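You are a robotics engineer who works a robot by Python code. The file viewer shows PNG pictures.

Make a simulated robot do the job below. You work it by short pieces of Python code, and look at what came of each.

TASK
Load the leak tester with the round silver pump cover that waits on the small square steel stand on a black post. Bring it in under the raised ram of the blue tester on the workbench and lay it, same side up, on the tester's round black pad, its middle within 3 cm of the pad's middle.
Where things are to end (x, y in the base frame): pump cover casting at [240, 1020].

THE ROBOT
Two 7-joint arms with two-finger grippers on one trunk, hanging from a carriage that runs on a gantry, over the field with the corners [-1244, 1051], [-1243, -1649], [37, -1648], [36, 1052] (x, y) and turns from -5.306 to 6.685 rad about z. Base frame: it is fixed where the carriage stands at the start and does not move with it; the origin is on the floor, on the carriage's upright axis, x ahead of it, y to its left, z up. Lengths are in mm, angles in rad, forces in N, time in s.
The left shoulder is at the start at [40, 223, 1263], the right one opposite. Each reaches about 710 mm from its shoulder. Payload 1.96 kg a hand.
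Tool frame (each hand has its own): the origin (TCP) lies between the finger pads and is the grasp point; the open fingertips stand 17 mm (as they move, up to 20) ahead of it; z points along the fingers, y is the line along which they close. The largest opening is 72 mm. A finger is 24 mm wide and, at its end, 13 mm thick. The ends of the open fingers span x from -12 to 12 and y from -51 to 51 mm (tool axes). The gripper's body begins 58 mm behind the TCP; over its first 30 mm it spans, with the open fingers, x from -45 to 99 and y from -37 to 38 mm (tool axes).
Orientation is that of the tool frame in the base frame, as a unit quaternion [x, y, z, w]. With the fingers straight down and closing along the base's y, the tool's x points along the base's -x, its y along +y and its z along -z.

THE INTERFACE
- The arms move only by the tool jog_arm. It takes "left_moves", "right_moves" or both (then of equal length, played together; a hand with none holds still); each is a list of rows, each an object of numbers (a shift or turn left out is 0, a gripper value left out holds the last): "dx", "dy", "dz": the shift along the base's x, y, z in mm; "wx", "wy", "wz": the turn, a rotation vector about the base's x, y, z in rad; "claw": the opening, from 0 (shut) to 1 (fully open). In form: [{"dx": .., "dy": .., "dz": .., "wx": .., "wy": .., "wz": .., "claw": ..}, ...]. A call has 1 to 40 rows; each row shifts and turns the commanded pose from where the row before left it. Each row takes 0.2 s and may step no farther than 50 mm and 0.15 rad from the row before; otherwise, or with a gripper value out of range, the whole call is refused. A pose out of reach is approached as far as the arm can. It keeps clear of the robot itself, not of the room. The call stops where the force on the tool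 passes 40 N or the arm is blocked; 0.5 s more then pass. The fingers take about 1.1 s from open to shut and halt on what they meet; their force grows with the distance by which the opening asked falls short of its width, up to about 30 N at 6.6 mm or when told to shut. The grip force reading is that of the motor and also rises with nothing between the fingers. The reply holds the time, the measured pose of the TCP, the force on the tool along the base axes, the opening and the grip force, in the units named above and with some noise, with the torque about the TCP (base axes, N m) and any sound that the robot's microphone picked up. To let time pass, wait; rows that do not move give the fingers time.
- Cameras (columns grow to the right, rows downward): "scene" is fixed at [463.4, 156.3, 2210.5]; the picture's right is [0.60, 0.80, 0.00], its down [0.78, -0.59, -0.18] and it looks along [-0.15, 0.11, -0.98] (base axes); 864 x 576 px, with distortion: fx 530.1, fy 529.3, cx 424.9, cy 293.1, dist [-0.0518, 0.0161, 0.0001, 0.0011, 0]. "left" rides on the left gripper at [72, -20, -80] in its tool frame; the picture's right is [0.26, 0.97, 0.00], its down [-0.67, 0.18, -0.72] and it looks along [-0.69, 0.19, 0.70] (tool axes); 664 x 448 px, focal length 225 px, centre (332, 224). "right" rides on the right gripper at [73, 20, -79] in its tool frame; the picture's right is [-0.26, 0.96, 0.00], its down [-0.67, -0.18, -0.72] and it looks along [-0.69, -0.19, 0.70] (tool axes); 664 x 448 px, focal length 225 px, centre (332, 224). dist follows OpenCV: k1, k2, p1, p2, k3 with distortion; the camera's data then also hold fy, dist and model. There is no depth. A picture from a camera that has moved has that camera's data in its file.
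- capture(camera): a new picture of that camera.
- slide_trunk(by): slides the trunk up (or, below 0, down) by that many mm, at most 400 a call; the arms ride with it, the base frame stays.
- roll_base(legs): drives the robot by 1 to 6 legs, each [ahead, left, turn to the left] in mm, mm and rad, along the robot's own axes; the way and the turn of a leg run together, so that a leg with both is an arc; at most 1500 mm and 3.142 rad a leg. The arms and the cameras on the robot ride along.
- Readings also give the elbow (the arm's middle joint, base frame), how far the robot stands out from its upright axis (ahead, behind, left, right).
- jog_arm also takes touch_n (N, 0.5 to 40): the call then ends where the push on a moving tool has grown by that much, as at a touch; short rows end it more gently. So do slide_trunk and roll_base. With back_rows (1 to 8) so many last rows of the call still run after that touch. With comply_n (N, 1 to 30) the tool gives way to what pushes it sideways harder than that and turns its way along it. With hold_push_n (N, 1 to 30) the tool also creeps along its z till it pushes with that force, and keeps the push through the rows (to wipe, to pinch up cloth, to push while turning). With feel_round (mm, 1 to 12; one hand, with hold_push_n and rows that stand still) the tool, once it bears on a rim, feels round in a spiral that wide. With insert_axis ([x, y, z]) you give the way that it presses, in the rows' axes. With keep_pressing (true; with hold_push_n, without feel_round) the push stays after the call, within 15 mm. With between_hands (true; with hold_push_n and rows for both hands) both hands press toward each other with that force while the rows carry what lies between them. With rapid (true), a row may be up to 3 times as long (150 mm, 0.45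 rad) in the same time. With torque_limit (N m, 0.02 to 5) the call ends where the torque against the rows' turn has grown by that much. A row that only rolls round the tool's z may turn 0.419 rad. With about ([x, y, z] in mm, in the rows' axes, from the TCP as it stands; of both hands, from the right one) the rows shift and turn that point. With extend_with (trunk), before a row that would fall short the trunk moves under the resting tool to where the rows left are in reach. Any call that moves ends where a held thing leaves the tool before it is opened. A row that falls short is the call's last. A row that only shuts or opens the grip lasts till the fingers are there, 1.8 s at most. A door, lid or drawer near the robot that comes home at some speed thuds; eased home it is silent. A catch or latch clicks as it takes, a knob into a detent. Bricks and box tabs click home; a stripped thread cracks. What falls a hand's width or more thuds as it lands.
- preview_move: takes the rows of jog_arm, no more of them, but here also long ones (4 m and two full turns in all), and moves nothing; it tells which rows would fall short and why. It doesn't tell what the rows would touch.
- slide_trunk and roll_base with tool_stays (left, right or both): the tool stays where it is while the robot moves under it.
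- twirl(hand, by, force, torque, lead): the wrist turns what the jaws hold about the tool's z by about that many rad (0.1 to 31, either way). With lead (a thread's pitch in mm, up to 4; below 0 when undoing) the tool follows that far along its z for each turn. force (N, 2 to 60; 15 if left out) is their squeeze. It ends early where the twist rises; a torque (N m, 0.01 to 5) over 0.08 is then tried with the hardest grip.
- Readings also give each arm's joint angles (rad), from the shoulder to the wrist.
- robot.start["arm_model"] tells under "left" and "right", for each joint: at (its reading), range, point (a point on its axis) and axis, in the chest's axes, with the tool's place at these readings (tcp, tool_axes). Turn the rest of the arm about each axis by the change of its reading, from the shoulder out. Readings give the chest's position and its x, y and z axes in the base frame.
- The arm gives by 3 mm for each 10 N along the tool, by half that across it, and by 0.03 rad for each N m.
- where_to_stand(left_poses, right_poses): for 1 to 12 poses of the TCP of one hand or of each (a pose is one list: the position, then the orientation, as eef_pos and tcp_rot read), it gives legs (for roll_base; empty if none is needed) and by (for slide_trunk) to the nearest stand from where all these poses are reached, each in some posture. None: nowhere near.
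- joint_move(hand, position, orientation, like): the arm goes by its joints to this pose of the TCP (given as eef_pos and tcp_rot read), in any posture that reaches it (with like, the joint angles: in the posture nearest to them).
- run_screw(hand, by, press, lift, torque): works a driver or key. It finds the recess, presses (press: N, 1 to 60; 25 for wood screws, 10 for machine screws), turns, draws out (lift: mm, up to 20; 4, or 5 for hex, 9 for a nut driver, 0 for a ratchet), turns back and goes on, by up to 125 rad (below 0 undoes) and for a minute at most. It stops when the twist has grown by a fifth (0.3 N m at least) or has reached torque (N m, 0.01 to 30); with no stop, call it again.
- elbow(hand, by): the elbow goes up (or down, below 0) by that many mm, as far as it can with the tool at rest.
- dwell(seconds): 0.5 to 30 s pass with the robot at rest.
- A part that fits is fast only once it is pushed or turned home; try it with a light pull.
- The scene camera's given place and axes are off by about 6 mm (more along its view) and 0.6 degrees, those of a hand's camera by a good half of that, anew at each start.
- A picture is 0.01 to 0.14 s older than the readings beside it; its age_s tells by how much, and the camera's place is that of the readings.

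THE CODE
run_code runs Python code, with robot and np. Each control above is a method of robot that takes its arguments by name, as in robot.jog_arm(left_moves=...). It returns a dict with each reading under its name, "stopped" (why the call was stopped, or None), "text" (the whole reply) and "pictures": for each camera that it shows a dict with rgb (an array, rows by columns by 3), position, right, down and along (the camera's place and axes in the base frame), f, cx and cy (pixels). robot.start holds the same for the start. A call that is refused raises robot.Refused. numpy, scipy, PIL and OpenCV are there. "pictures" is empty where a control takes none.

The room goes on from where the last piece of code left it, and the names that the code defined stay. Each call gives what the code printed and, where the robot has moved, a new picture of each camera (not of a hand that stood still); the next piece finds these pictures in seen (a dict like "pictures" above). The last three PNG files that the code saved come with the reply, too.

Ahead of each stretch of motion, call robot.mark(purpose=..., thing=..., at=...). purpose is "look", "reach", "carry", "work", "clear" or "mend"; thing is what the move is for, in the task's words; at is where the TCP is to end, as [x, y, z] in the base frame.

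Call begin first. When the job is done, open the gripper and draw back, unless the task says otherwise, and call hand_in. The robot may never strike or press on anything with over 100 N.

Request:
begin()

```text
The code runs in /workdir/runs/start0.
time: 0.0
left_eef_pos: [356.7, 92.4, 1236.8]
left_tcp_rot: [0.001, 1.0, 0.0, 0.0]
left_contact_force: [0.2, 0.3, 0.3]
left_torque: [0.03, 0.0, 0.0]
left_gripper_width: 71.9
left_grip_force: 0.1
left_joint angles: [2.875, 0.009, 0.534, 1.806, 0.312, -1.087, 0.239]
left_elbow: [133.2, 210.8, 1506.2]
right_eef_pos: [425.3, -259.2, 1238.0]
right_tcp_rot: [-0.001, 1.0, 0.0, 0.001]
right_contact_force: [0.8, -0.8, 0.2]
right_torque: [-0.02, 0.02, 0.0]
right_gripper_width: 71.9
right_grip_force: 0.0
right_joint angles: [2.71, 0.194, 0.222, 1.536, 0.658, -1.127, -0.485]
right_elbow: [173.4, -266.9, 1483.4]
trunk travel left (down, up): [-586.0, 254.0]
robot x, y, heading: [2.3, 0.0, -0.002]
stands out: [472.0, 94.0, 283.0, 325.0]
chest position: [-0.7, 0.2, 1263.6]
chest axes: [[1.0, 0.0, 0.0], [0.0, 1.0, 0.0], [0.0, 0.0, 1.0]]
at 0 s; pictures: scene, right, left
```

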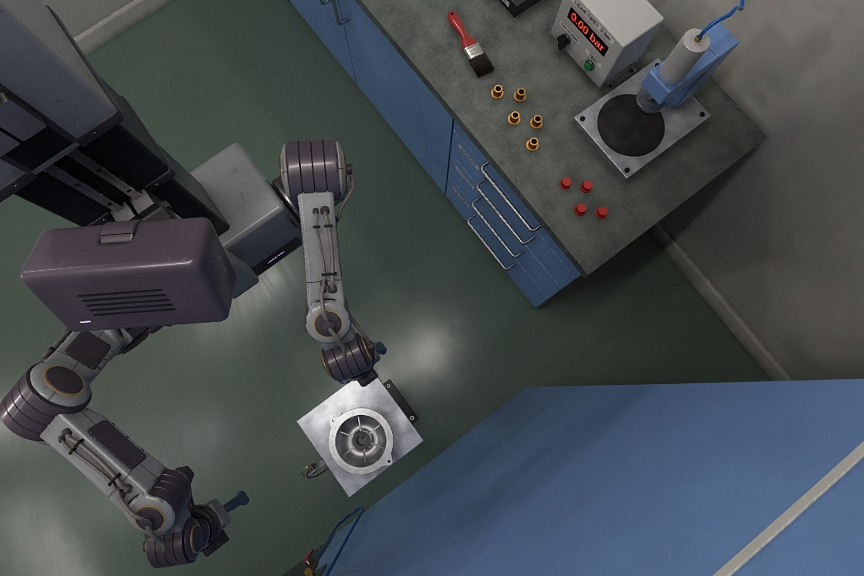

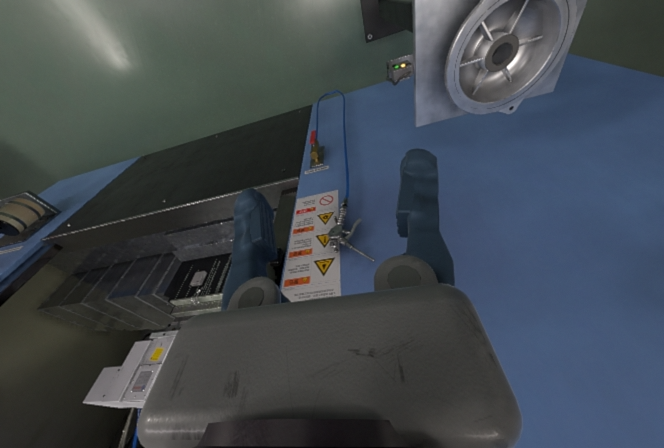

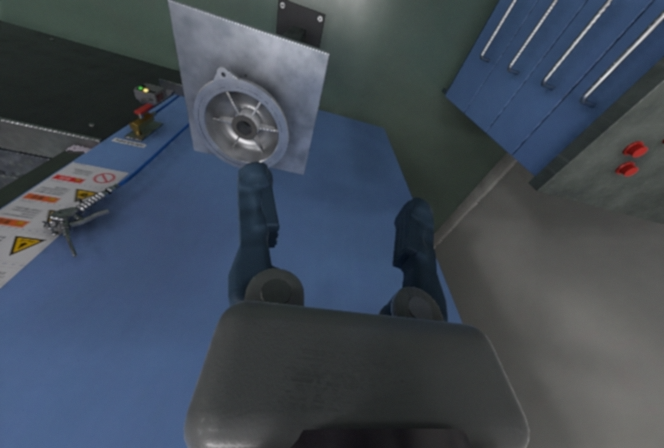

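```python
import cv2, json
from PIL import Image
S=robot.start
print(S.keys())
for k,p in S['pictures'].items():
    print(k,{a:(np.round(b,4).tolist() if a!='rgb' and not isinstance(b,str) else (b if isinstance(b,str) else b.shape)) for a,b in p.items()})
print(S['arm_model'])
def crop(p,box,s,name):
    im=Image.fromarray(p['rgb'].astype(np.uint8)).crop(box)
    im=im.resize((int(im.width*s),int(im.height*s)),Image.BICUBIC); im.save(name)
P0=S['pictures']
crop(P0['scene'],(280,360,440,510),6,'a.png')
crop(P0['scene'],(540,0,780,200),5,'b.png')
crop(P0['left'],(160,0,340,190),5,'c.png')
```

```text
dict_keys(['stopped', 'text', 'time', 'left_eef_pos', 'left_tcp_rot', 'left_contact_force', 'left_torque', 'left_gripper_width', 'left_grip_force', 'left_joint angles', 'left_elbow', 'right_eef_pos', 'right_tcp_rot', 'right_contact_force', 'right_torque', 'right_gripper_width', 'right_grip_force', 'right_joint angles', 'right_elbow', 'trunk travel left (down, up)', 'robot x, y, heading', 'stands out', 'chest position', 'chest axes', 'pictures', 'arm_model'])
scene {'position': [463.4, 156.3, 2210.5], 'right': [0.6027, 0.7979, 0.0], 'down': [0.7842, -0.5923, -0.185], 'along': [-0.1476, 0.1115, -0.9827], 'f': 530.1, 'cx': 424.9, 'cy': 293.1, 'fy': 529.3, 'dist': [-0.0518, 0.0161, 0.0001, 0.0011, 0.0], 'model': 'radial', 'age_s': 0.083, 'rgb': (576, 864, 3)}
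right {'position': [353.4, -239.6, 1318.0], 'right': [0.2638, 0.9646, 0.0002], 'down': [0.6743, -0.1847, 0.715], 'along': [0.6898, -0.1885, -0.6991], 'f': 225.4, 'cx': 332.0, 'cy': 224.0, 'age_s': 0.03, 'rgb': (448, 664, 3)}
left {'position': [282.7, 72.5, 1317.8], 'right': [-0.2624, 0.965, -0.0], 'down': [0.673, 0.183, 0.7166], 'along': [0.6915, 0.1881, -0.6975], 'f': 225.4, 'cx': 332.0, 'cy': 224.0, 'age_s': 0.035, 'rgb': (448, 664, 3)}
{'left': {'at': [2.87421, 0.00942, 0.53425, 1.80659, 0.31172, -1.08786, 0.23859], 'range': [[-1.15192, 2.96706], [-0.40143, 2.56563], [-2.56563, 2.56563], [0.03491, 2.51327], [-1.46608, 1.46608], [-2.00713, 2.00713], [-3.00197, 3.00197]], 'point': [[40.0, 157.9, 0.0], [40.0, 222.7, 0.0], [60.7, 223.4, 75.4], [131.9, 211.0, 245.2], [296.8, 106.5, 179.6], [356.5, 92.0, 147.4], [356.5, 92.0, 92.4]], 'axis': [[0.0, -1.0, 0.0], [-0.9645, 0.0, 0.2643], [-0.2642, -0.0095, -0.9644], [0.489, 0.8606, -0.1424], [0.4511, -0.1098, 0.8857], [-0.2364, -0.9717, 0.0], [0.0, 0.0, 1.0]], 'slides': [False, False, False, False, False, False, False], 'tcp': [356.5, 92.0, -25.6], 'tool_axes': [[-1.0, 0.0001, 0.0], [0.0001, 1.0, 0.0], [0.0, 0.0, -1.0]]}, 'right': {'at': [2.7098, 0.19426, 0.22078, 1.53641, 0.65834, -1.12748, -0.48485], 'range': [[-1.15192, 2.96706], [-0.40143, 2.56563], [-2.56563, 2.56563], [0.03491, 2.51327], [-1.46608, 1.46608], [-2.00713, 2.00713], [-3.00197, 3.00197]], 'point': [[40.0, -157.9, 0.0], [40.0, -222.7, 0.0], [72.1, -237.8, 69.7], [172.1, -267.0, 222.0], [369.8, -230.1, 177.8], [425.3, -259.3, 148.1], [425.3, -259.3, 93.1]], 'axis': [[0.0, -1.0, 0.0], [0.9082, 0.0, -0.4185], [0.4107, -0.193, 0.8911], [-0.1201, 0.9574, 0.2628], [-0.3794, 0.2003, -0.9033], [-0.4662, -0.8847, -0.0003], [0.0001, 0.0003, -1.0]], 'slides': [False, False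, False, False, False, False, False], 'tcp': [425.3, -259.3, -24.9], 'tool_axes': [[-1.0, 0.0003, -0.0001], [0.0003, 1.0, 0.0003], [0.0001, 0.0003, -1.0]]}}
at 0 s; pictures: a.png, b.png, c.png
```

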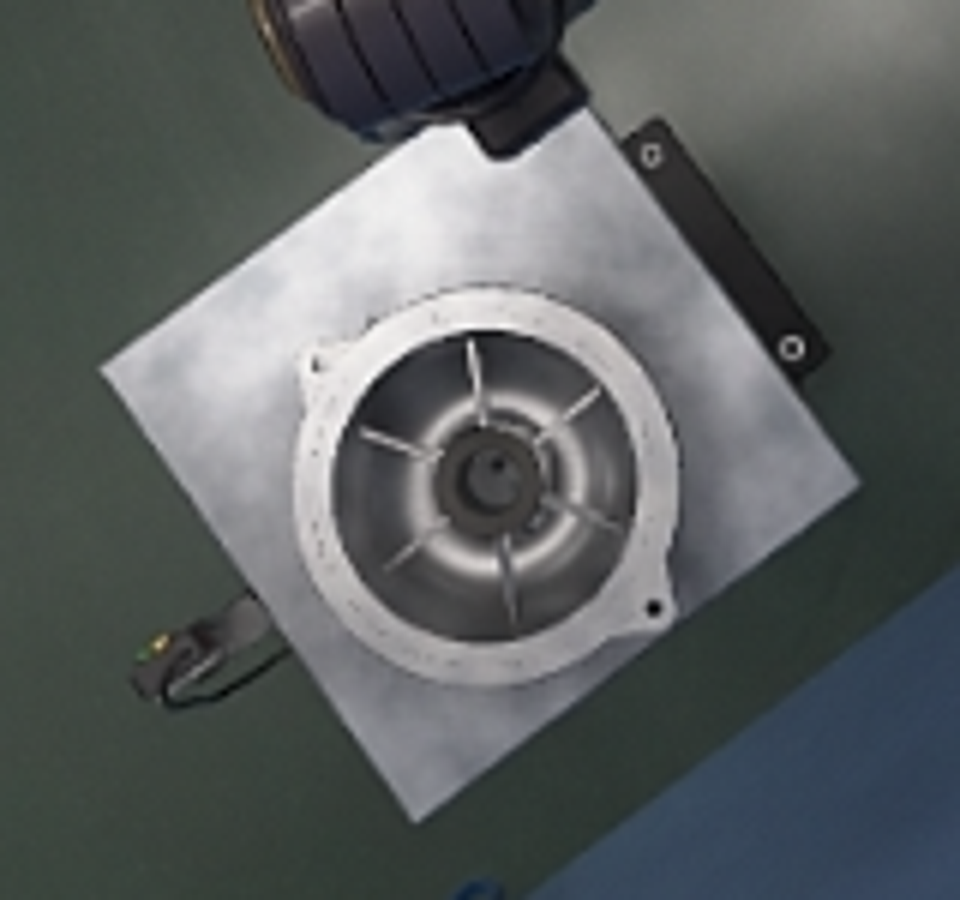

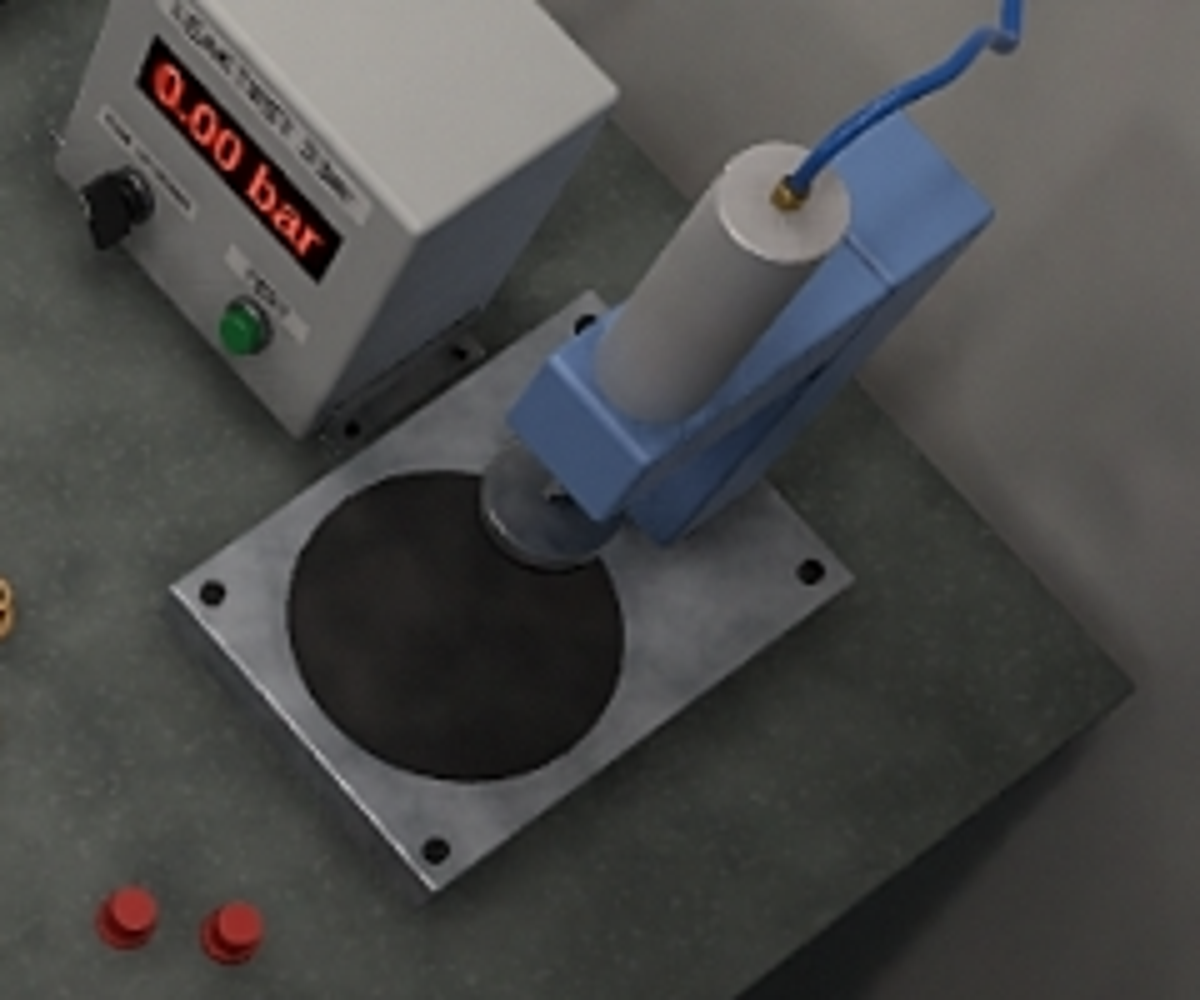

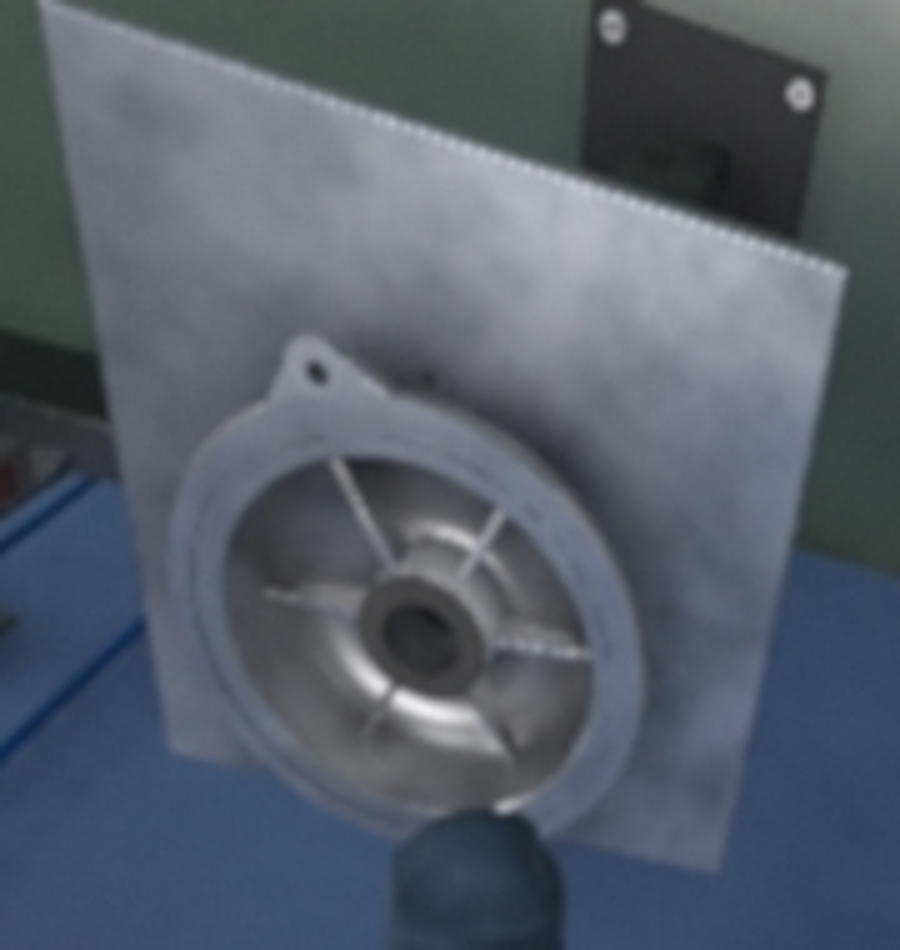

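```python
crop(P0['right'],(400,0,600,140),6,'a.png')
def ray(p,u,v):
    fy=p.get('fy',p['f'])
    if 'dist' in p:
        K=np.array([[p['f'],0,p['cx']],[0,fy,p['cy']],[0,0,1]])
        x,y=cv2.undistortPoints(np.array([[[u,v]]],float),K,np.array(p['dist'],float))[0,0]
    else: x,y=(u-p['cx'])/p['f'],(v-p['cy'])/fy
    d=np.array(p['along'])+x*np.array(p['right'])+y*np.array(p['down'])
    return np.array(p['position'],float),d/np.linalg.norm(d)
def onz(p,u,v,z):
    o,d=ray(p,u,v); return o+d*(z-o[2])/d[2]
def proj(p,X):
    X=np.atleast_2d(np.array(X,float))-np.array(p['position'])
    c=np.stack([X@np.array(p['right']),X@np.array(p['down']),X@np.array(p['along'])],1)
    x,y=c[:,0]/c[:,2],c[:,1]/c[:,2]
    if 'dist' in p:
        k1,k2,p1,p2,k3=p['dist']; r2=x*x+y*y; f=1+k1*r2+k2*r2**2+k3*r2**3
        x,y=x*f+2*p1*x*y+p2*(r2+2*x*x),y*f+p1*(r2+2*y*y)+2*p2*x*y
    return np.stack([p['f']*x+p['cx'],p.get('fy',p['f'])*y+p['cy']],1)
def tri(obs):
    A=np.zeros((3,3));b=np.zeros(3)
    for p,u,v in obs:
        o,d=ray(p,u,v);M=np.eye(3)-np.outer(d,d);A+=M;b+=M@o
    X=np.linalg.solve(A,b)
    return X.round(1),[np.round(proj(p,X)[0]-[u,v],1).tolist() for p,u,v in obs]
sc,L,R=P0['scene'],P0['left'],P0['right']
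a=lambda x,y:(sc,280+x/6-.5,360+y/6-.5)
c=lambda x,y:(L,160+x/5-.5,y/5-.5)
print('ear near',tri([a(320,364),c(316,372)]))
print('hub',tri([a(491,478),c(421,636)]))
print('corner1',tri([a(100,371),c(42,0)]))
print('corner2',tri([a(416,823),c(172,752),(R,415,127)]))
print('corner3',tri([a(860,484),c(720,872),(R,554,92)]))
b=lambda x,y:(sc,540+x/5-.5,y/5-.5)
for z in (800,850,900,950): print(z,onz(*b(456,626),z))
```

```text
ear near (array([388.3, -45.6, 979.9]), [[1.2, -0.2], [-2.2, -1.5]])
hub (array([460.1, -22.8, 963. ]), [[0.2, -0.1], [-0.4, -0.2]])
corner1 (array([ 337.8, -124.7,  926.9]), [[2.3, 0.4], [-4.5, -5.4]])
corner2 (array([ 554.8, -134.2,  907.6]), [[1.0, 2.5], [-2.1, -2.8], [2.9, -1.3]])
corner3 (array([554.7,  83.1, 908.2]), [[0.7, 2.0], [-0.5, -1.3], [3.3, -2.1]])
800 [ 213.6072966 1096.4000832  800.       ]
850 [ 222.4620539  1063.07501821  850.        ]
900 [ 231.3168112  1029.74995323  900.        ]
950 [240.1715685  996.42488824 950.        ]
at 0 s; pictures: a.png
```

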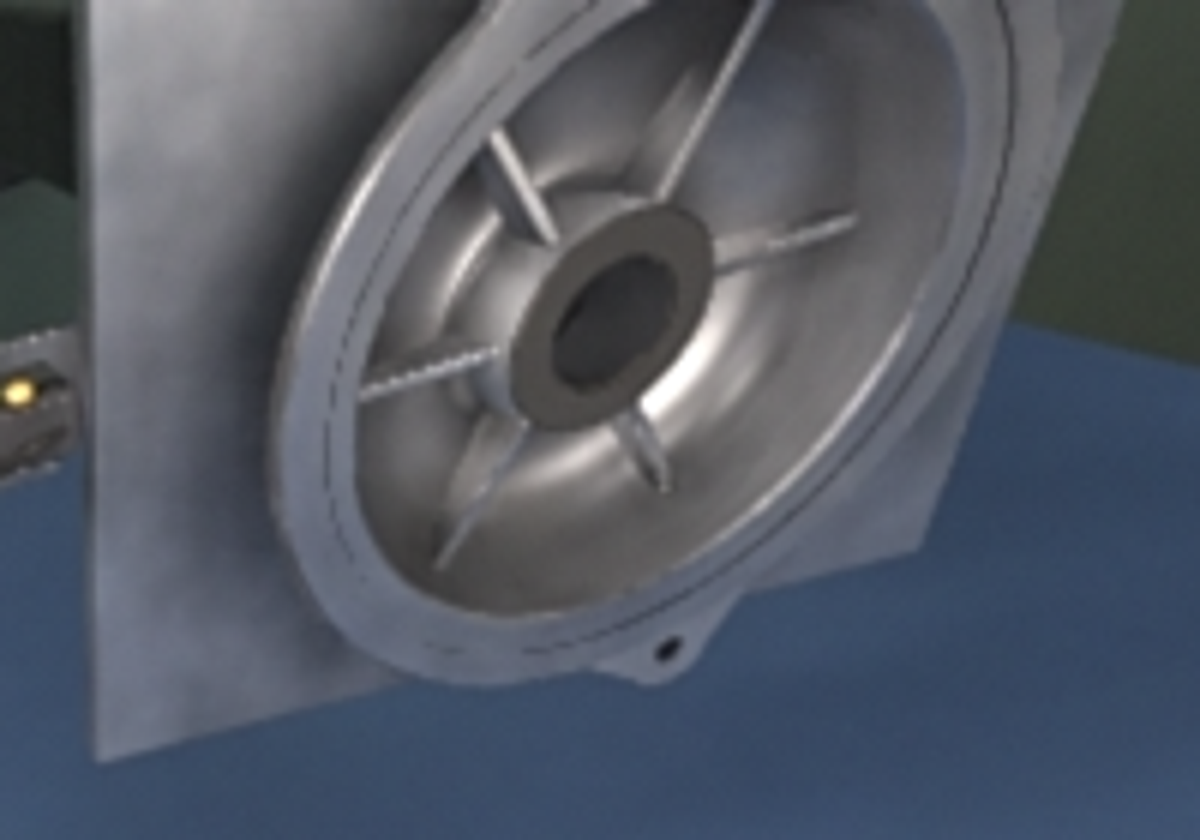

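```python
r=lambda x,y:(R,400+x/6-.5,y/6-.5)
print('hub',tri([a(491,478),c(421,636),r(613,318)]), tri([c(421,636),r(613,318)]))
print('ear far',tri([a(654,608),r(668,651)]))
print('corner2',tri([c(172,752),r(98,763)]))
print('corner3',tri([c(720,872),r(918,548)]))
# average several captures for less grain
def avg(cam,n=8):
    ps=[robot.capture(camera=cam)['pictures'][cam] for _ in range(n)]
    p=dict(ps[-1]); p['rgb']=np.mean([q['rgb'].astype(float) for q in ps],0)
    for k in ('position','right','down','along'): p[k]=np.mean([q[k] for q in ps],0)
    return p
sc1=avg('scene');L1=avg('left');R1=avg('right')
for p in (L1,R1): print(p['position'],p['along'],p['right'])
def cropg(p,box,s,name,g=1.0):
    x=(np.clip(p['rgb']/255.,0,1)**g*255).astype(np.uint8)
    im=Image.fromarray(x).crop(box)
    im=im.resize((int(im.width*s),int(im.height*s)),Image.LANCZOS); im.save(name)
cropg(sc1,(600,10,750,150),8,'a.png',0.6)
cropg(R1,(400,0,600,140),6,'b.png',0.7)
cropg(sc1,(320,400,405,485),11,'c.png',0.8)
```

```text
hub (array([466.1, -29.1, 940.6]), [[0.7, 2.8], [-0.6, -3.3], [4.1, -2.3]]) (array([471.3, -29.9, 935.5]), [[-0.2, -1.6], [0.4, 1.9]])
ear far (array([540.2,  -6.1, 950. ]), [[0.2, 1.8], [2.0, -2.8]])
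corner2 (array([ 562.4, -135. ,  899.8]), [[-0.2, -1.4], [0.5, 1.4]])
corner3 (array([560.9,  84.4, 899.4]), [[0.0, -1.1], [0.4, 1.3]])
[ 282.7   72.5 1317.8] [ 0.6915  0.1881 -0.6975] [-0.2624  0.965   0.    ]
[ 353.4 -239.6 1318. ] [ 0.6898 -0.1885 -0.6991] [2.638e-01 9.646e-01 2.000e-04]
at 0 s; pictures: a.png, b.png, c.png
```

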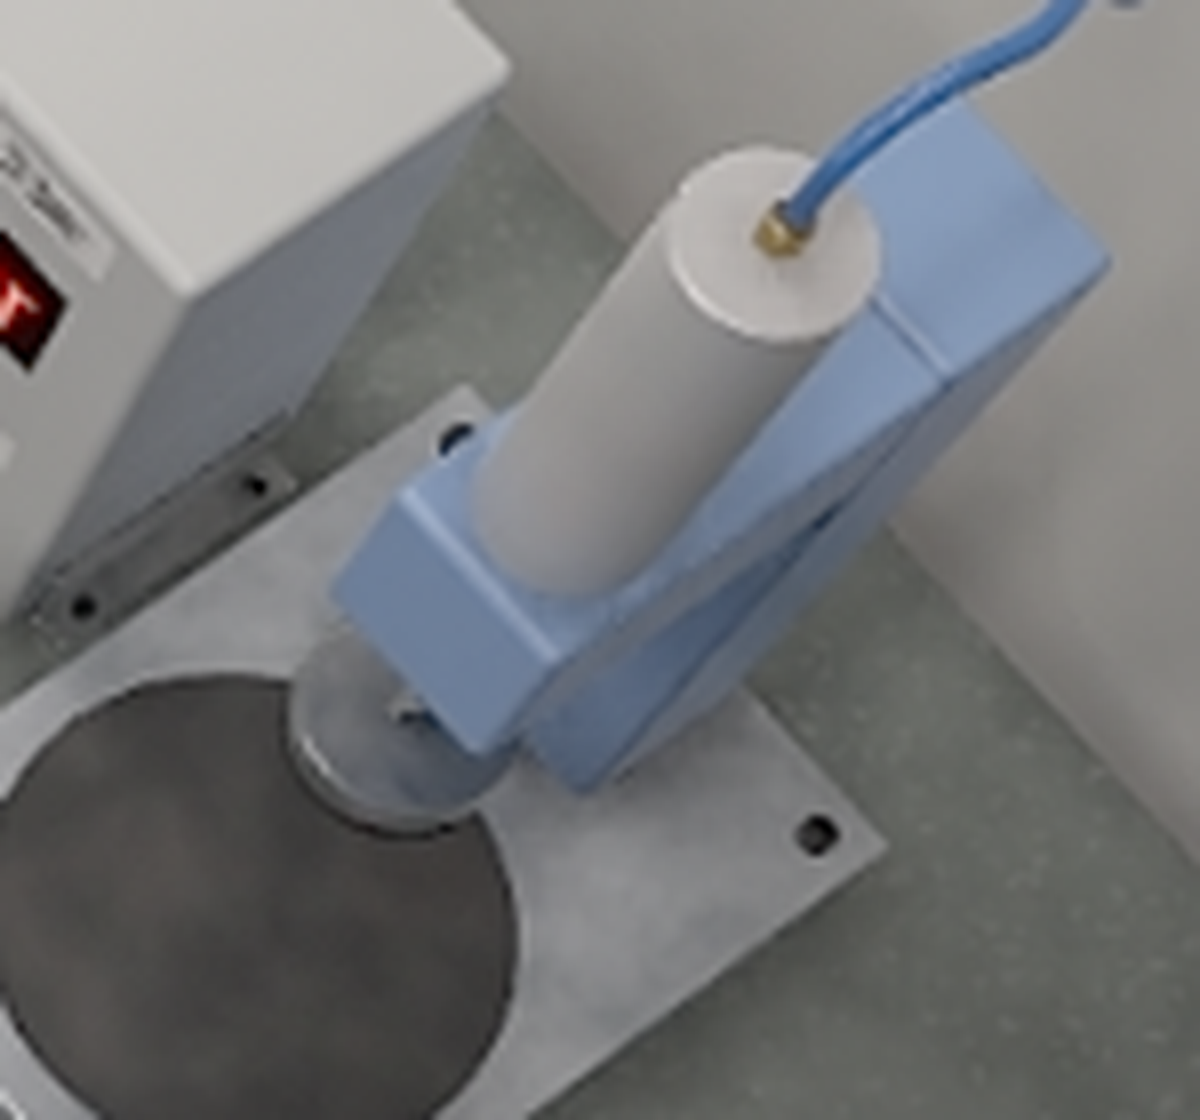

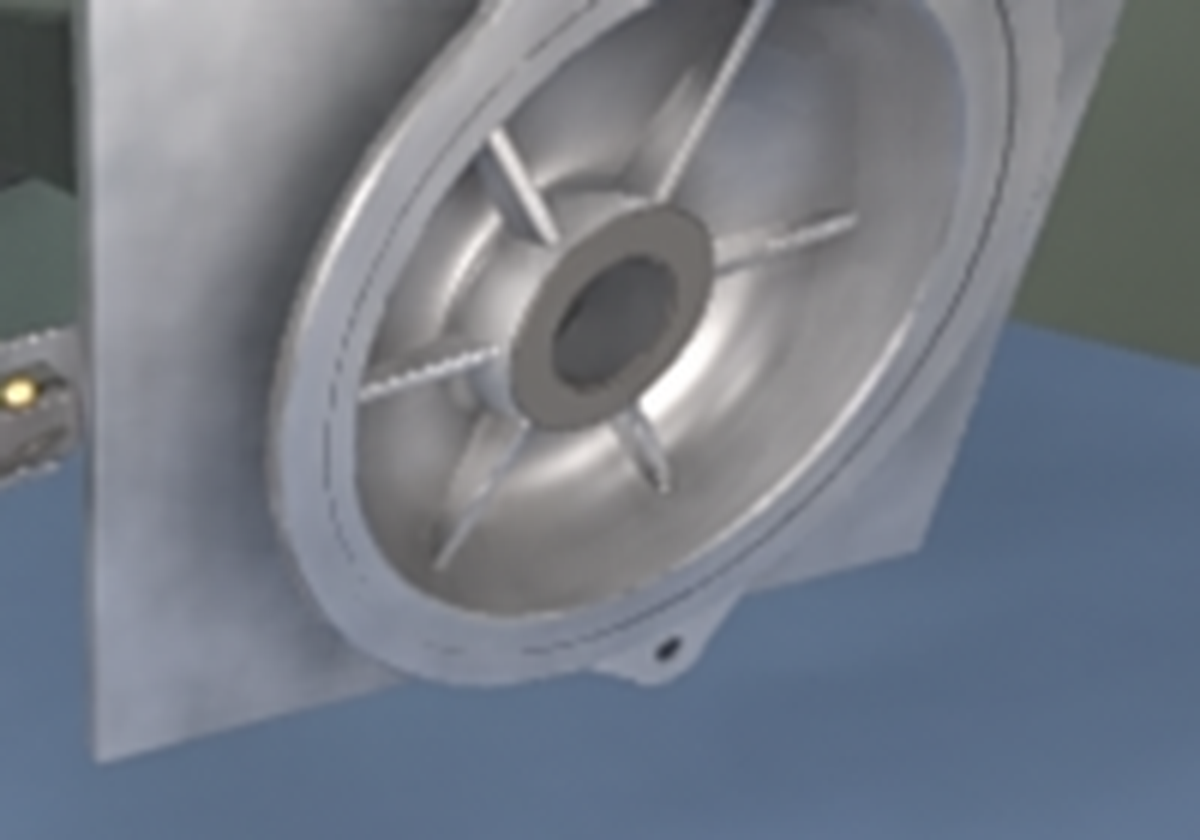

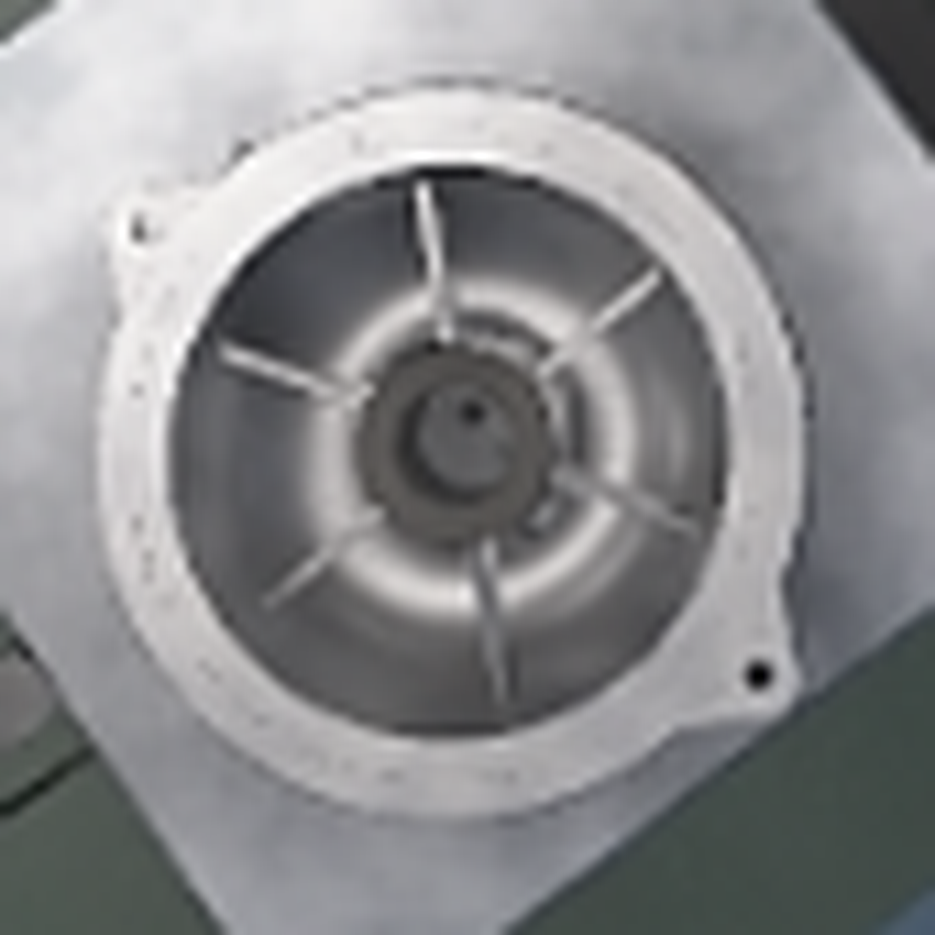

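```python
from scipy.optimize import least_squares
from scipy.spatial.transform import Rotation as Rot
def adj(p,d):
    q=dict(p); M=Rot.from_rotvec(d[3:6]).as_matrix()
    q['position']=np.array(p['position'])+d[:3]
    for k in ('right','down','along'): q[k]=M@np.array(p[k])
    return q
a2=lambda x,y:(320+x/11-.5,400+y/11-.5)
c2=lambda x,y:c(x,y)[1:]
r2=lambda x,y:r(x,y)[1:]
a1=lambda x,y:a(x,y)[1:]
circ={'out':{0:[a2(*p) for p in [(450,84),(100,450),(450,818),(803,440),(700,190),(200,715)]],
             1:[c2(*p) for p in [(168,570),(643,690),(480,425),(570,510),(260,760),(200,447)]],
             2:[r2(*p) for p in [(280,460),(480,686),(345,630),(900,440),(1040,220),(380,170)]]},
      'in':{0:[a2(*p) for p in [(450,166),(168,450),(450,739),(731,450)]],
            1:[c2(*p) for p in [(224,575),(594,680),(350,455),(505,510),(300,735)]],
            2:[r2(*p) for p in [(355,440),(520,616),(965,120),(915,315),(780,490),(490,130)]]},
      'hub':{0:[a2(*p) for p in [(357,445),(553,445),(455,345),(455,547)]],
             1:[c2(*p) for p in [(360,620),(486,650),(410,574),(440,697)]],
             2:[r2(*p) for p in [(510,370),(715,260),(665,204),(560,430)]]}}
pts={'c1':{0:a1(100,371),1:c2(42,0)},'c2':{0:a1(416,823),1:c2(172,752),2:r2(98,763)},'c3':{0:a1(860,484),1:c2(720,872),2:r2(918,548)},'c4':{1:c2(848,270)},
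     'e1':{0:a2(140,228),1:c2(316,372)},'e2':{0:a2(758,676),2:r2(668,651)}}
cams=[sc,L,R]
def model(x):
    cx,cy,zf,ro,ri,zh,rh,re,th,sx,sy,zs,hs,sa=x[:14]
    Rs=np.array([[np.cos(sa),-np.sin(sa)],[np.sin(sa),np.cos(sa)]])
    P={k:np.r_[np.array([sx,sy])+Rs@np.array(v)*hs,zs] for k,v in dict(c1=(-1,-1),c2=(1,-1),c3=(1,1),c4=(-1,1)).items()}
    P['e1']=np.array([cx-re*np.cos(th),cy-re*np.sin(th),zf]);P['e2']=np.array([cx+re*np.cos(th),cy+re*np.sin(th),zf])
    return P,dict(out=(zf,ro),hub=(zh,rh),**{'in':(zf,ri)})
def res(x):
    P,C=model(x); cs=[adj(cams[i],x[14+6*i:20+6*i]) for i in range(3)]; o=[]
    for k,ob in pts.items():
        for i,uv in ob.items(): o+=list((proj(cs[i],P[k])[0]-uv)/0.4)
    for k,ob in circ.items():
        for i,l in ob.items():
            for uv in l: o.append((np.linalg.norm(onz(cs[i],*uv,C[k][0])[:2]-x[:2])-C[k][1])/1.0)
    for i in range(3):
        s=(5,.007) if i==0 else (2.5,.005)
        o+=list(x[14+6*i:17+6*i]/s[0])+list(x[17+6*i:20+6*i]/s[1])
    return np.array(o)
x0=np.r_[466,-29,950,78,60,940,21,84,.3,450,-25,900,110,0,np.zeros(18)]
sol=least_squares(res,x0,x_scale='jac'); sd=np.sqrt(np.diag(np.linalg.inv(sol.jac.T@sol.jac)))
for n,v,s in zip('cx,cy,zf,ro,ri,zh,rh,re,th,sx,sy,zs,hs,sa'.split(','),sol.x,sd): print(n,round(v,3),round(s,3))
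print(sol.x[14:].reshape(3,6).round(4),np.std(sol.fun))
scA,LA,RA=[adj(cams[i],sol.x[14+6*i:20+6*i]) for i in range(3)]
# ribs
for nm,ob in dict(r_out_a=[(scA,*a2(265,603)),(RA,*r2(440,568)),(LA,*c2(266,594))],r_out_b=[(scA,*a2(503,700)),(RA,*r2(667,490)),(LA,*c2(368,735))],r_out_c=[(scA,*a2(697,530)),(RA,*r2(857,217)),(LA,*c2(517,762))],
  r_in_a=[(scA,*a2(385,512)),(RA,*r2(527,425)),(LA,*c2(360,605))],r_in_d=[(scA,*a2(365,402)),(RA,*r2(500,352)),(LA,*c2(392,565))],r_in_e=[(scA,*a2(443,340)),(RA,*r2(553,240)),(LA,*c2(465,575))]).items():
    X,e=tri(ob); d=X[:2]-sol.x[:2]; print(nm,X,e,np.linalg.norm(d).round(1),np.degrees(np.arctan2(d[1],d[0])).round(1))
b1=lambda x,y:b(x,y)[1:]
for z in (880,900,910,920,930): print(z,onz(scA,*b1(456,626),z).round(),[onz(scA,*b1(*p),z)[:2].round().tolist() for p in [(172,587),(436,890),(853,577),(591,289)]])
```

```text
cx 472.437 2.305
cy -29.637 2.095
zf 946.525 3.613
ro 75.022 0.5
ri 58.668 0.438
zh 934.33 3.785
rh 20.742 0.316
re 79.806 0.602
th 0.32 0.006
sx 452.426 2.359
sy -25.362 2.19
zs 899.471 4.117
hs 109.548 0.739
sa -0.0 0.004
[[ 2.9025e+00  2.1500e-02 -4.3510e-01 -3.0000e-04 -6.6000e-03  2.0000e-03]
 [-1.8865e+00 -8.4250e-01  8.1230e-01  1.0000e-03  1.7000e-03 -9.0000e-04]
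 [ 1.1610e+00  8.3720e-01 -7.0350e-01  7.0000e-04 -3.0000e-03 -1.6000e-03]] 0.6048064978600232
r_out_a [479.7 -75.  961. ] [[1.8, 1.5], [0.4, -19.9], [-2.4, 12.6]] 45.9 -80.9
r_out_b [504.6 -39.  968. ] [[-1.0, -7.6], [-9.8, 6.8], [0.2, 6.0]] 33.5 -16.2
r_out_c [493.5   7.  948.2] [[-4.5, -9.4], [-9.7, 29.0], [1.2, -4.3]] 42.3 60.1
r_in_a [475.9 -49.2 938.4] [[0.3, 0.4], [-0.6, -9.0], [0.1, 6.5]] 19.9 -80.0
r_in_d [462.2 -44.6 921. ] [[1.2, 3.7], [3.6, -12.2], [-0.7, 3.0]] 18.1 -124.4
r_in_e [458.8 -25.4 901. ] [[0.9, 2.5], [3.2, -3.2], [-0.6, -2.2]] 14.3 162.7
880 [ 238. 1041.  880.] [[127.0, 929.0], [348.0, 929.0], [348.0, 1242.0], [127.0, 1243.0]]
900 [ 241. 1027.  900.] [[132.0, 917.0], [350.0, 918.0], [349.0, 1225.0], [132.0, 1226.0]]
910 [ 243. 1021.  910.] [[135.0, 912.0], [351.0, 912.0], [350.0, 1217.0], [135.0, 1218.0]]
920 [ 245. 1014.  920.] [[137.0, 906.0], [351.0, 906.0], [351.0, 1209.0], [137.0, 1210.0]]
930 [ 247. 1008.  930.] [[140.0, 900.0], [352.0, 900.0], [352.0, 1201.0], [140.0, 1202.0]]
at 0 s; pictures: none, as the robot has not moved
```

```python
C0=sol.x[:2]
def pol(X): d=X[:2]-C0; return np.linalg.norm(d).round(1),np.degrees(np.arctan2(d[1],d[0])).round(1)
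print([pol(onz(scA,*a2(*p),928)) for p in [(265,603),(503,700),(697,530),(660,270),(422,185),(222,350)]])
print([pol(onz(RA,*r2(*p),928)) for p in [(440,568),(667,490),(857,217),(770,5),(495,130),(360,393)]])
print([pol(onz(LA,*c2(*p),928)) for p in [(266,594),(368,735),(517,762),(590,657),(503,512),(335,460)]])
for ob in ([(scA,*a2(265,603)),(RA,*r2(360,393)),(LA,*c2(266,594))],[(scA,*a2(503,700)),(RA,*r2(440,568)),(LA,*c2(368,735))],[(scA,*a2(697,530)),(RA,*r2(667,490)),(LA,*c2(517,762))],[(scA,*a2(660,270)),(RA,*r2(857,217))],
   [(scA,*a2(385,512)),(RA,*r2(500,352)),(LA,*c2(360,605))]):
    X,e=tri(ob);print(X,e,pol(X))
t=lambda x,y:(600+x/8-.5,10+y/8-.5)
def ony(p,u,v,y):
    o,d=ray(p,u,v); return o+d*(y-o[1])/d[1]
def onx(p,u,v,x):
    o,d=ray(p,u,v); return o+d*(x-o[0])/d[0]
print('ram disc top centre',ony(scA,*t(408,705),1021),'cyl top',ony(scA,*t(775,243),1021),'cyl base',ony(scA,*t(570,505),1021))
zr=ony(scA,*t(408,705),1021)[2]
print([onz(scA,*t(*p),zr).round() for p in [(292,705),(410,812),(320,770),(510,755)]])
zc=ony(scA,*t(570,505),1021)[2]
print('arm top',[onz(scA,*t(*p),zc).round() for p in [(405,490),(558,655),(1110,260),(950,378)]])
yy=onz(scA,*t(558,655),zc)[1]
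print('arm bottom',[ony(scA,*t(*p),yy).round() for p in [(330,592),(480,755)]])
print('col foot',onz(scA,*t(585,795),906))
print('pad edge',[onz(scA,*b1(*p),910).round() for p in [(288,615),(625,635),(470,782),(440,470)]])
print('bench',[onz(scA,*p,885).round() for p in [(586,275),(766,137),(360,0)]])
print('caps',[onz(scA,*p,900).round() for p in [(566,182),(587,185),(581,208),(602,211),(533,143),(537,120)]])
print('ctl box',[onz(scA,*b1(*p),885).round() for p in [(300,440),(58,170),(480,310)]], ony(scA,*b1(415,232),onz(scA,*b1(300,440),885)[1]))
print('cab foot',onz(scA,537,307,0),onz(LA,445,95,0))
print('bench corner',tri([(scA,586,275),(LA,536,189)]))
print('red',tri([(scA,581,208),(LA,640,150)]),tri([(scA,602,211),(LA,629,170)]))
print('machine foot',onz(scA,527,387,0),onz(scA,365,510,0),onz(LA,386,129,0))
cropg(sc1,(432,288,864,576),2.5,'a.png',0.7)
cropg(L1,(0,0,664,448),2,'b.png',0.7)
```

```text
[(np.float64(52.9), np.float64(-87.5)), (np.float64(54.4), np.float64(-26.1)), (np.float64(54.2), np.float64(33.5)), (np.float64(55.8), np.float64(93.4)), (np.float64(54.6), np.float64(152.5)), (np.float64(54.7), np.float64(-147.3))]
[(np.float64(54.1), np.float64(-29.2)), (np.float64(50.3), np.float64(30.5)), (np.float64(51.6), np.float64(94.7)), (np.float64(51.9), np.float64(155.5)), (np.float64(50.6), np.float64(-144.9)), (np.float64(51.2), np.float64(-88.6))]
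[(np.float64(52.7), np.float64(-88.0)), (np.float64(50.3), np.float64(-25.7)), (np.float64(52.5), np.float64(36.9)), (np.float64(54.3), np.float64(95.3)), (np.float64(50.3), np.float64(152.9)), (np.float64(54.1), np.float64(-149.0))]
[473.9 -81.8 929.3] [[-0.0, -0.4], [-0.4, 0.6], [0.0, 0.2]] (np.float64(52.2), np.float64(-88.4))
[521.6 -53.8 922.5] [[0.3, -0.2], [-0.1, -0.2], [-0.3, 0.2]] (np.float64(54.8), np.float64(-26.2))
[518.2  -0.  921.4] [[0.3, -0.0], [0.2, -0.2], [-0.3, -0.1]] (np.float64(54.5), np.float64(32.9))
[469.4  25.4 922.7] [[0.0, 0.1], [0.2, -0.3]] (np.float64(55.1), np.float64(93.2))
[473.1 -51.2 927.3] [[-0.5, -0.5], [-1.0, -0.5], [0.8, 1.8]] (np.float64(21.6), np.float64(-88.2))
ram disc top centre [ 240.51462755 1021.         1041.74792333] cyl top [ 242.33583022 1021.         1264.43260022] cyl base [ 242.09379549 1021.         1148.97291184]
[array([ 219.,  992., 1042.]), array([ 268.,  997., 1042.]), array([ 241.,  984., 1042.]), array([ 272., 1035., 1042.])]
arm top [array([ 211.,  986., 1149.]), array([ 275.,  986., 1149.]), array([ 276., 1203., 1149.]), array([ 277., 1138., 1149.])]
arm bottom [array([ 210.,  986., 1096.]), array([ 276.,  986., 1097.])]
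col foot [ 275.4908024  1148.27450892  906.        ]
pad edge [array([184., 951., 910.]), array([ 302., 1092.,  910.]), array([315., 967., 910.]), array([ 168., 1075.,  910.])]
bench [array([487., 665., 885.]), array([ 490., 1320.,  885.]), array([-522.,  672.,  885.])]
caps [array([263., 779., 900.]), array([303., 819., 900.]), array([342., 765., 900.]), array([381., 804., 900.]), array([125., 780., 900.]), array([ 80., 831., 900.])]
ctl box [array([ 102., 1042.,  885.]), array([-109., 1042.,  885.]), array([ 101., 1178.,  885.])] [  99.64437207 1041.83416911 1065.26034269]
cab foot [481.213842   748.52235077   0.        ] [ 4.87266182e+02  7.48117058e+02 -2.27373675e-13]
bench corner (array([487.2, 682.2, 841. ]), [[-0.0, -0.1], [-0.1, 0.0]])
red (array([336.9, 783.5, 860.2]), [[-0.2, -0.4], [-0.8, 0.4]]) (array([378.5, 824.7, 857.2]), [[0.0, 0.1], [0.2, -0.1]])
machine foot [716.06534533 504.99000443   0.        ] [ 707.04022977 -312.86391769    0.        ] [7.33934767e+02 5.23818360e+02 2.27373675e-13]
at 0 s; pictures: a.png, b.png
```

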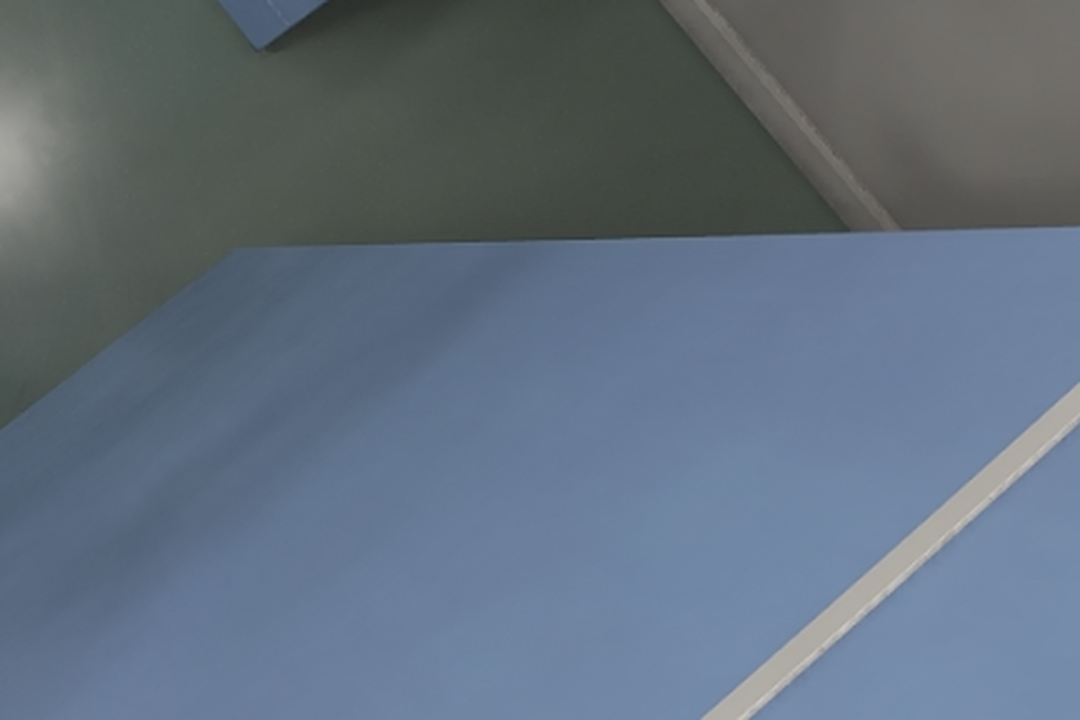

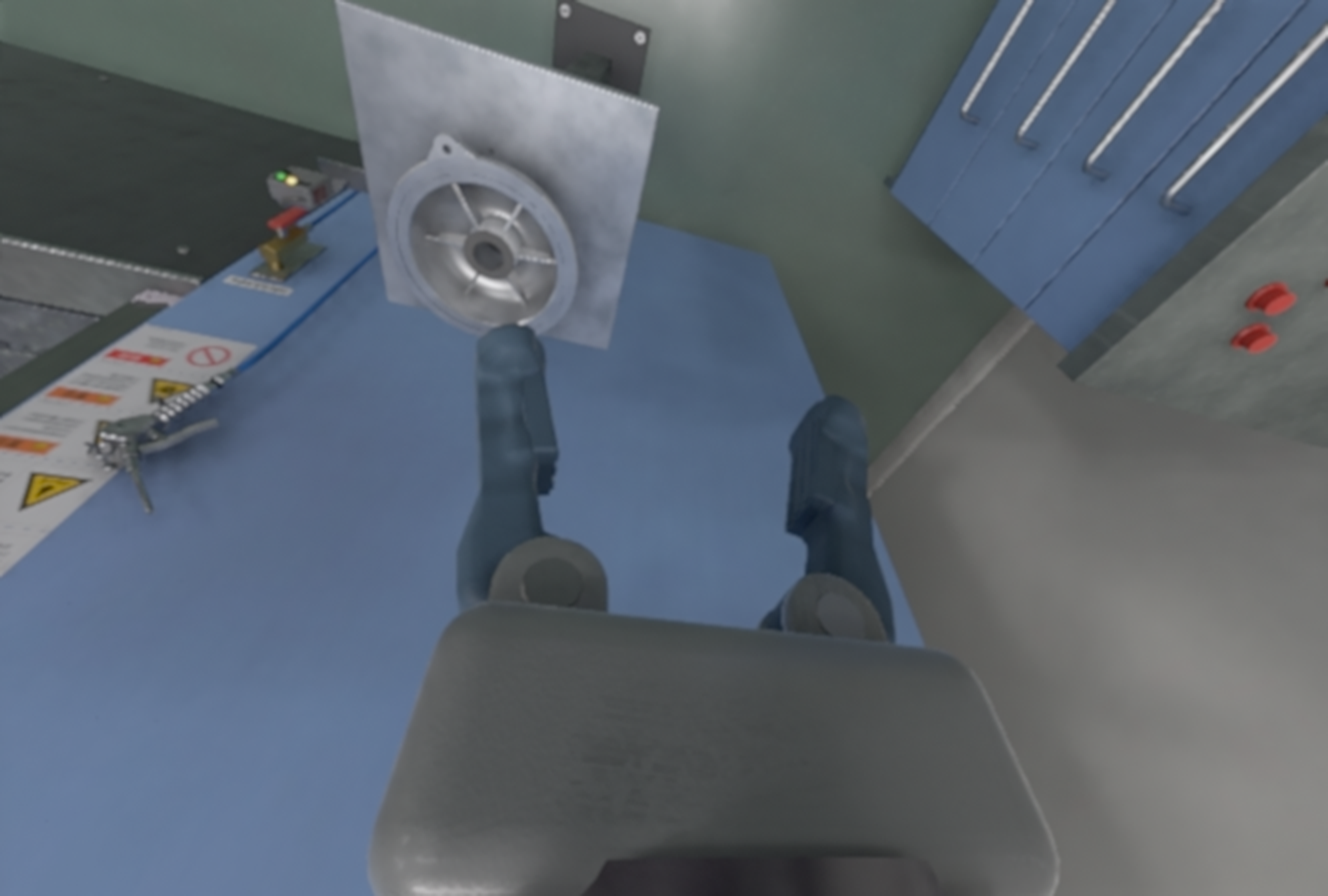

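```python
cropg(sc1,(120,450,270,576),7,'a.png',0.6)
cropg(R1,(120,130,540,448),2.5,'b.png',0.6)
def toolR(az,phi):
    az,phi=np.radians(az),np.radians(phi)
    e=np.array([np.cos(az),np.sin(az),0]);up=np.array([0,0,1.])
    z=-np.sin(phi)*e-np.cos(phi)*up; y=-np.cos(phi)*e+np.sin(phi)*up
    return Rot.from_matrix(np.stack([np.cross(y,z),y,z],1))
AZ=243;PHI=16
e=np.array([np.cos(np.radians(AZ)),np.sin(np.radians(AZ)),0])
Rg=toolR(AZ,PHI); G=np.r_[C0,942]+66.3*e
pre=G-60*Rg.as_matrix()[:,2]
print(G,pre,Rg.as_quat())
def smooth(s): return s*s*(3-2*s)
def bez(P,s):
    P=[np.array(p,float) for p in P]
    while len(P)>1: P=[(1-s)*P[i]+s*P[i+1] for i in range(len(P)-1)]
    return P[0]
def path(P,R0,R1,n,c0=None,c1=None,rs=(0,1)):
    rv=(R1*R0.inv()).as_rotvec();rows=[];pp=bez(P,0);sp=0
    for i in range(1,n+1):
        s=smooth(i/n);p=bez(P,s);sr=smooth(np.clip((i/n-rs[0])/(rs[1]-rs[0]),0,1));d=p-pp;w=rv*(sr-sp)
        row=dict(dx=d[0],dy=d[1],dz=d[2],wx=w[0],wy=w[1],wz=w[2])
        if c1 is not None: row['claw']=c1 if c0 is None else c0+(c1-c0)*s
        rows.append({k:float(v) for k,v in row.items()});pp=p;sp=sr
    return rows
p0=np.array(S['right_eef_pos']);R0=Rot.from_quat(S['right_tcp_rot'])
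rows=path([p0,pre-90*Rg.as_matrix()[:,2],pre],R0,Rg,13,None,0.64)
print(robot.preview_move(right_moves=rows)['text'])
Rp=toolR(270,18)
w=robot.where_to_stand(right_poses=[[240,958,925,*Rp.as_quat()],[240,800,960,*Rp.as_quat()]])
print(w['text'])
```

```text
[442.33737262 -88.7103994  942.        ] [ 434.82916817 -103.44608034  999.67570176] [0.23117349 0.96290688 0.13532774 0.03248932]
every row is in reach
legs: [[0.0, 825.0, 0.0]]
by: 0.0
at 0 s; pictures: scene, a.png, b.png
```

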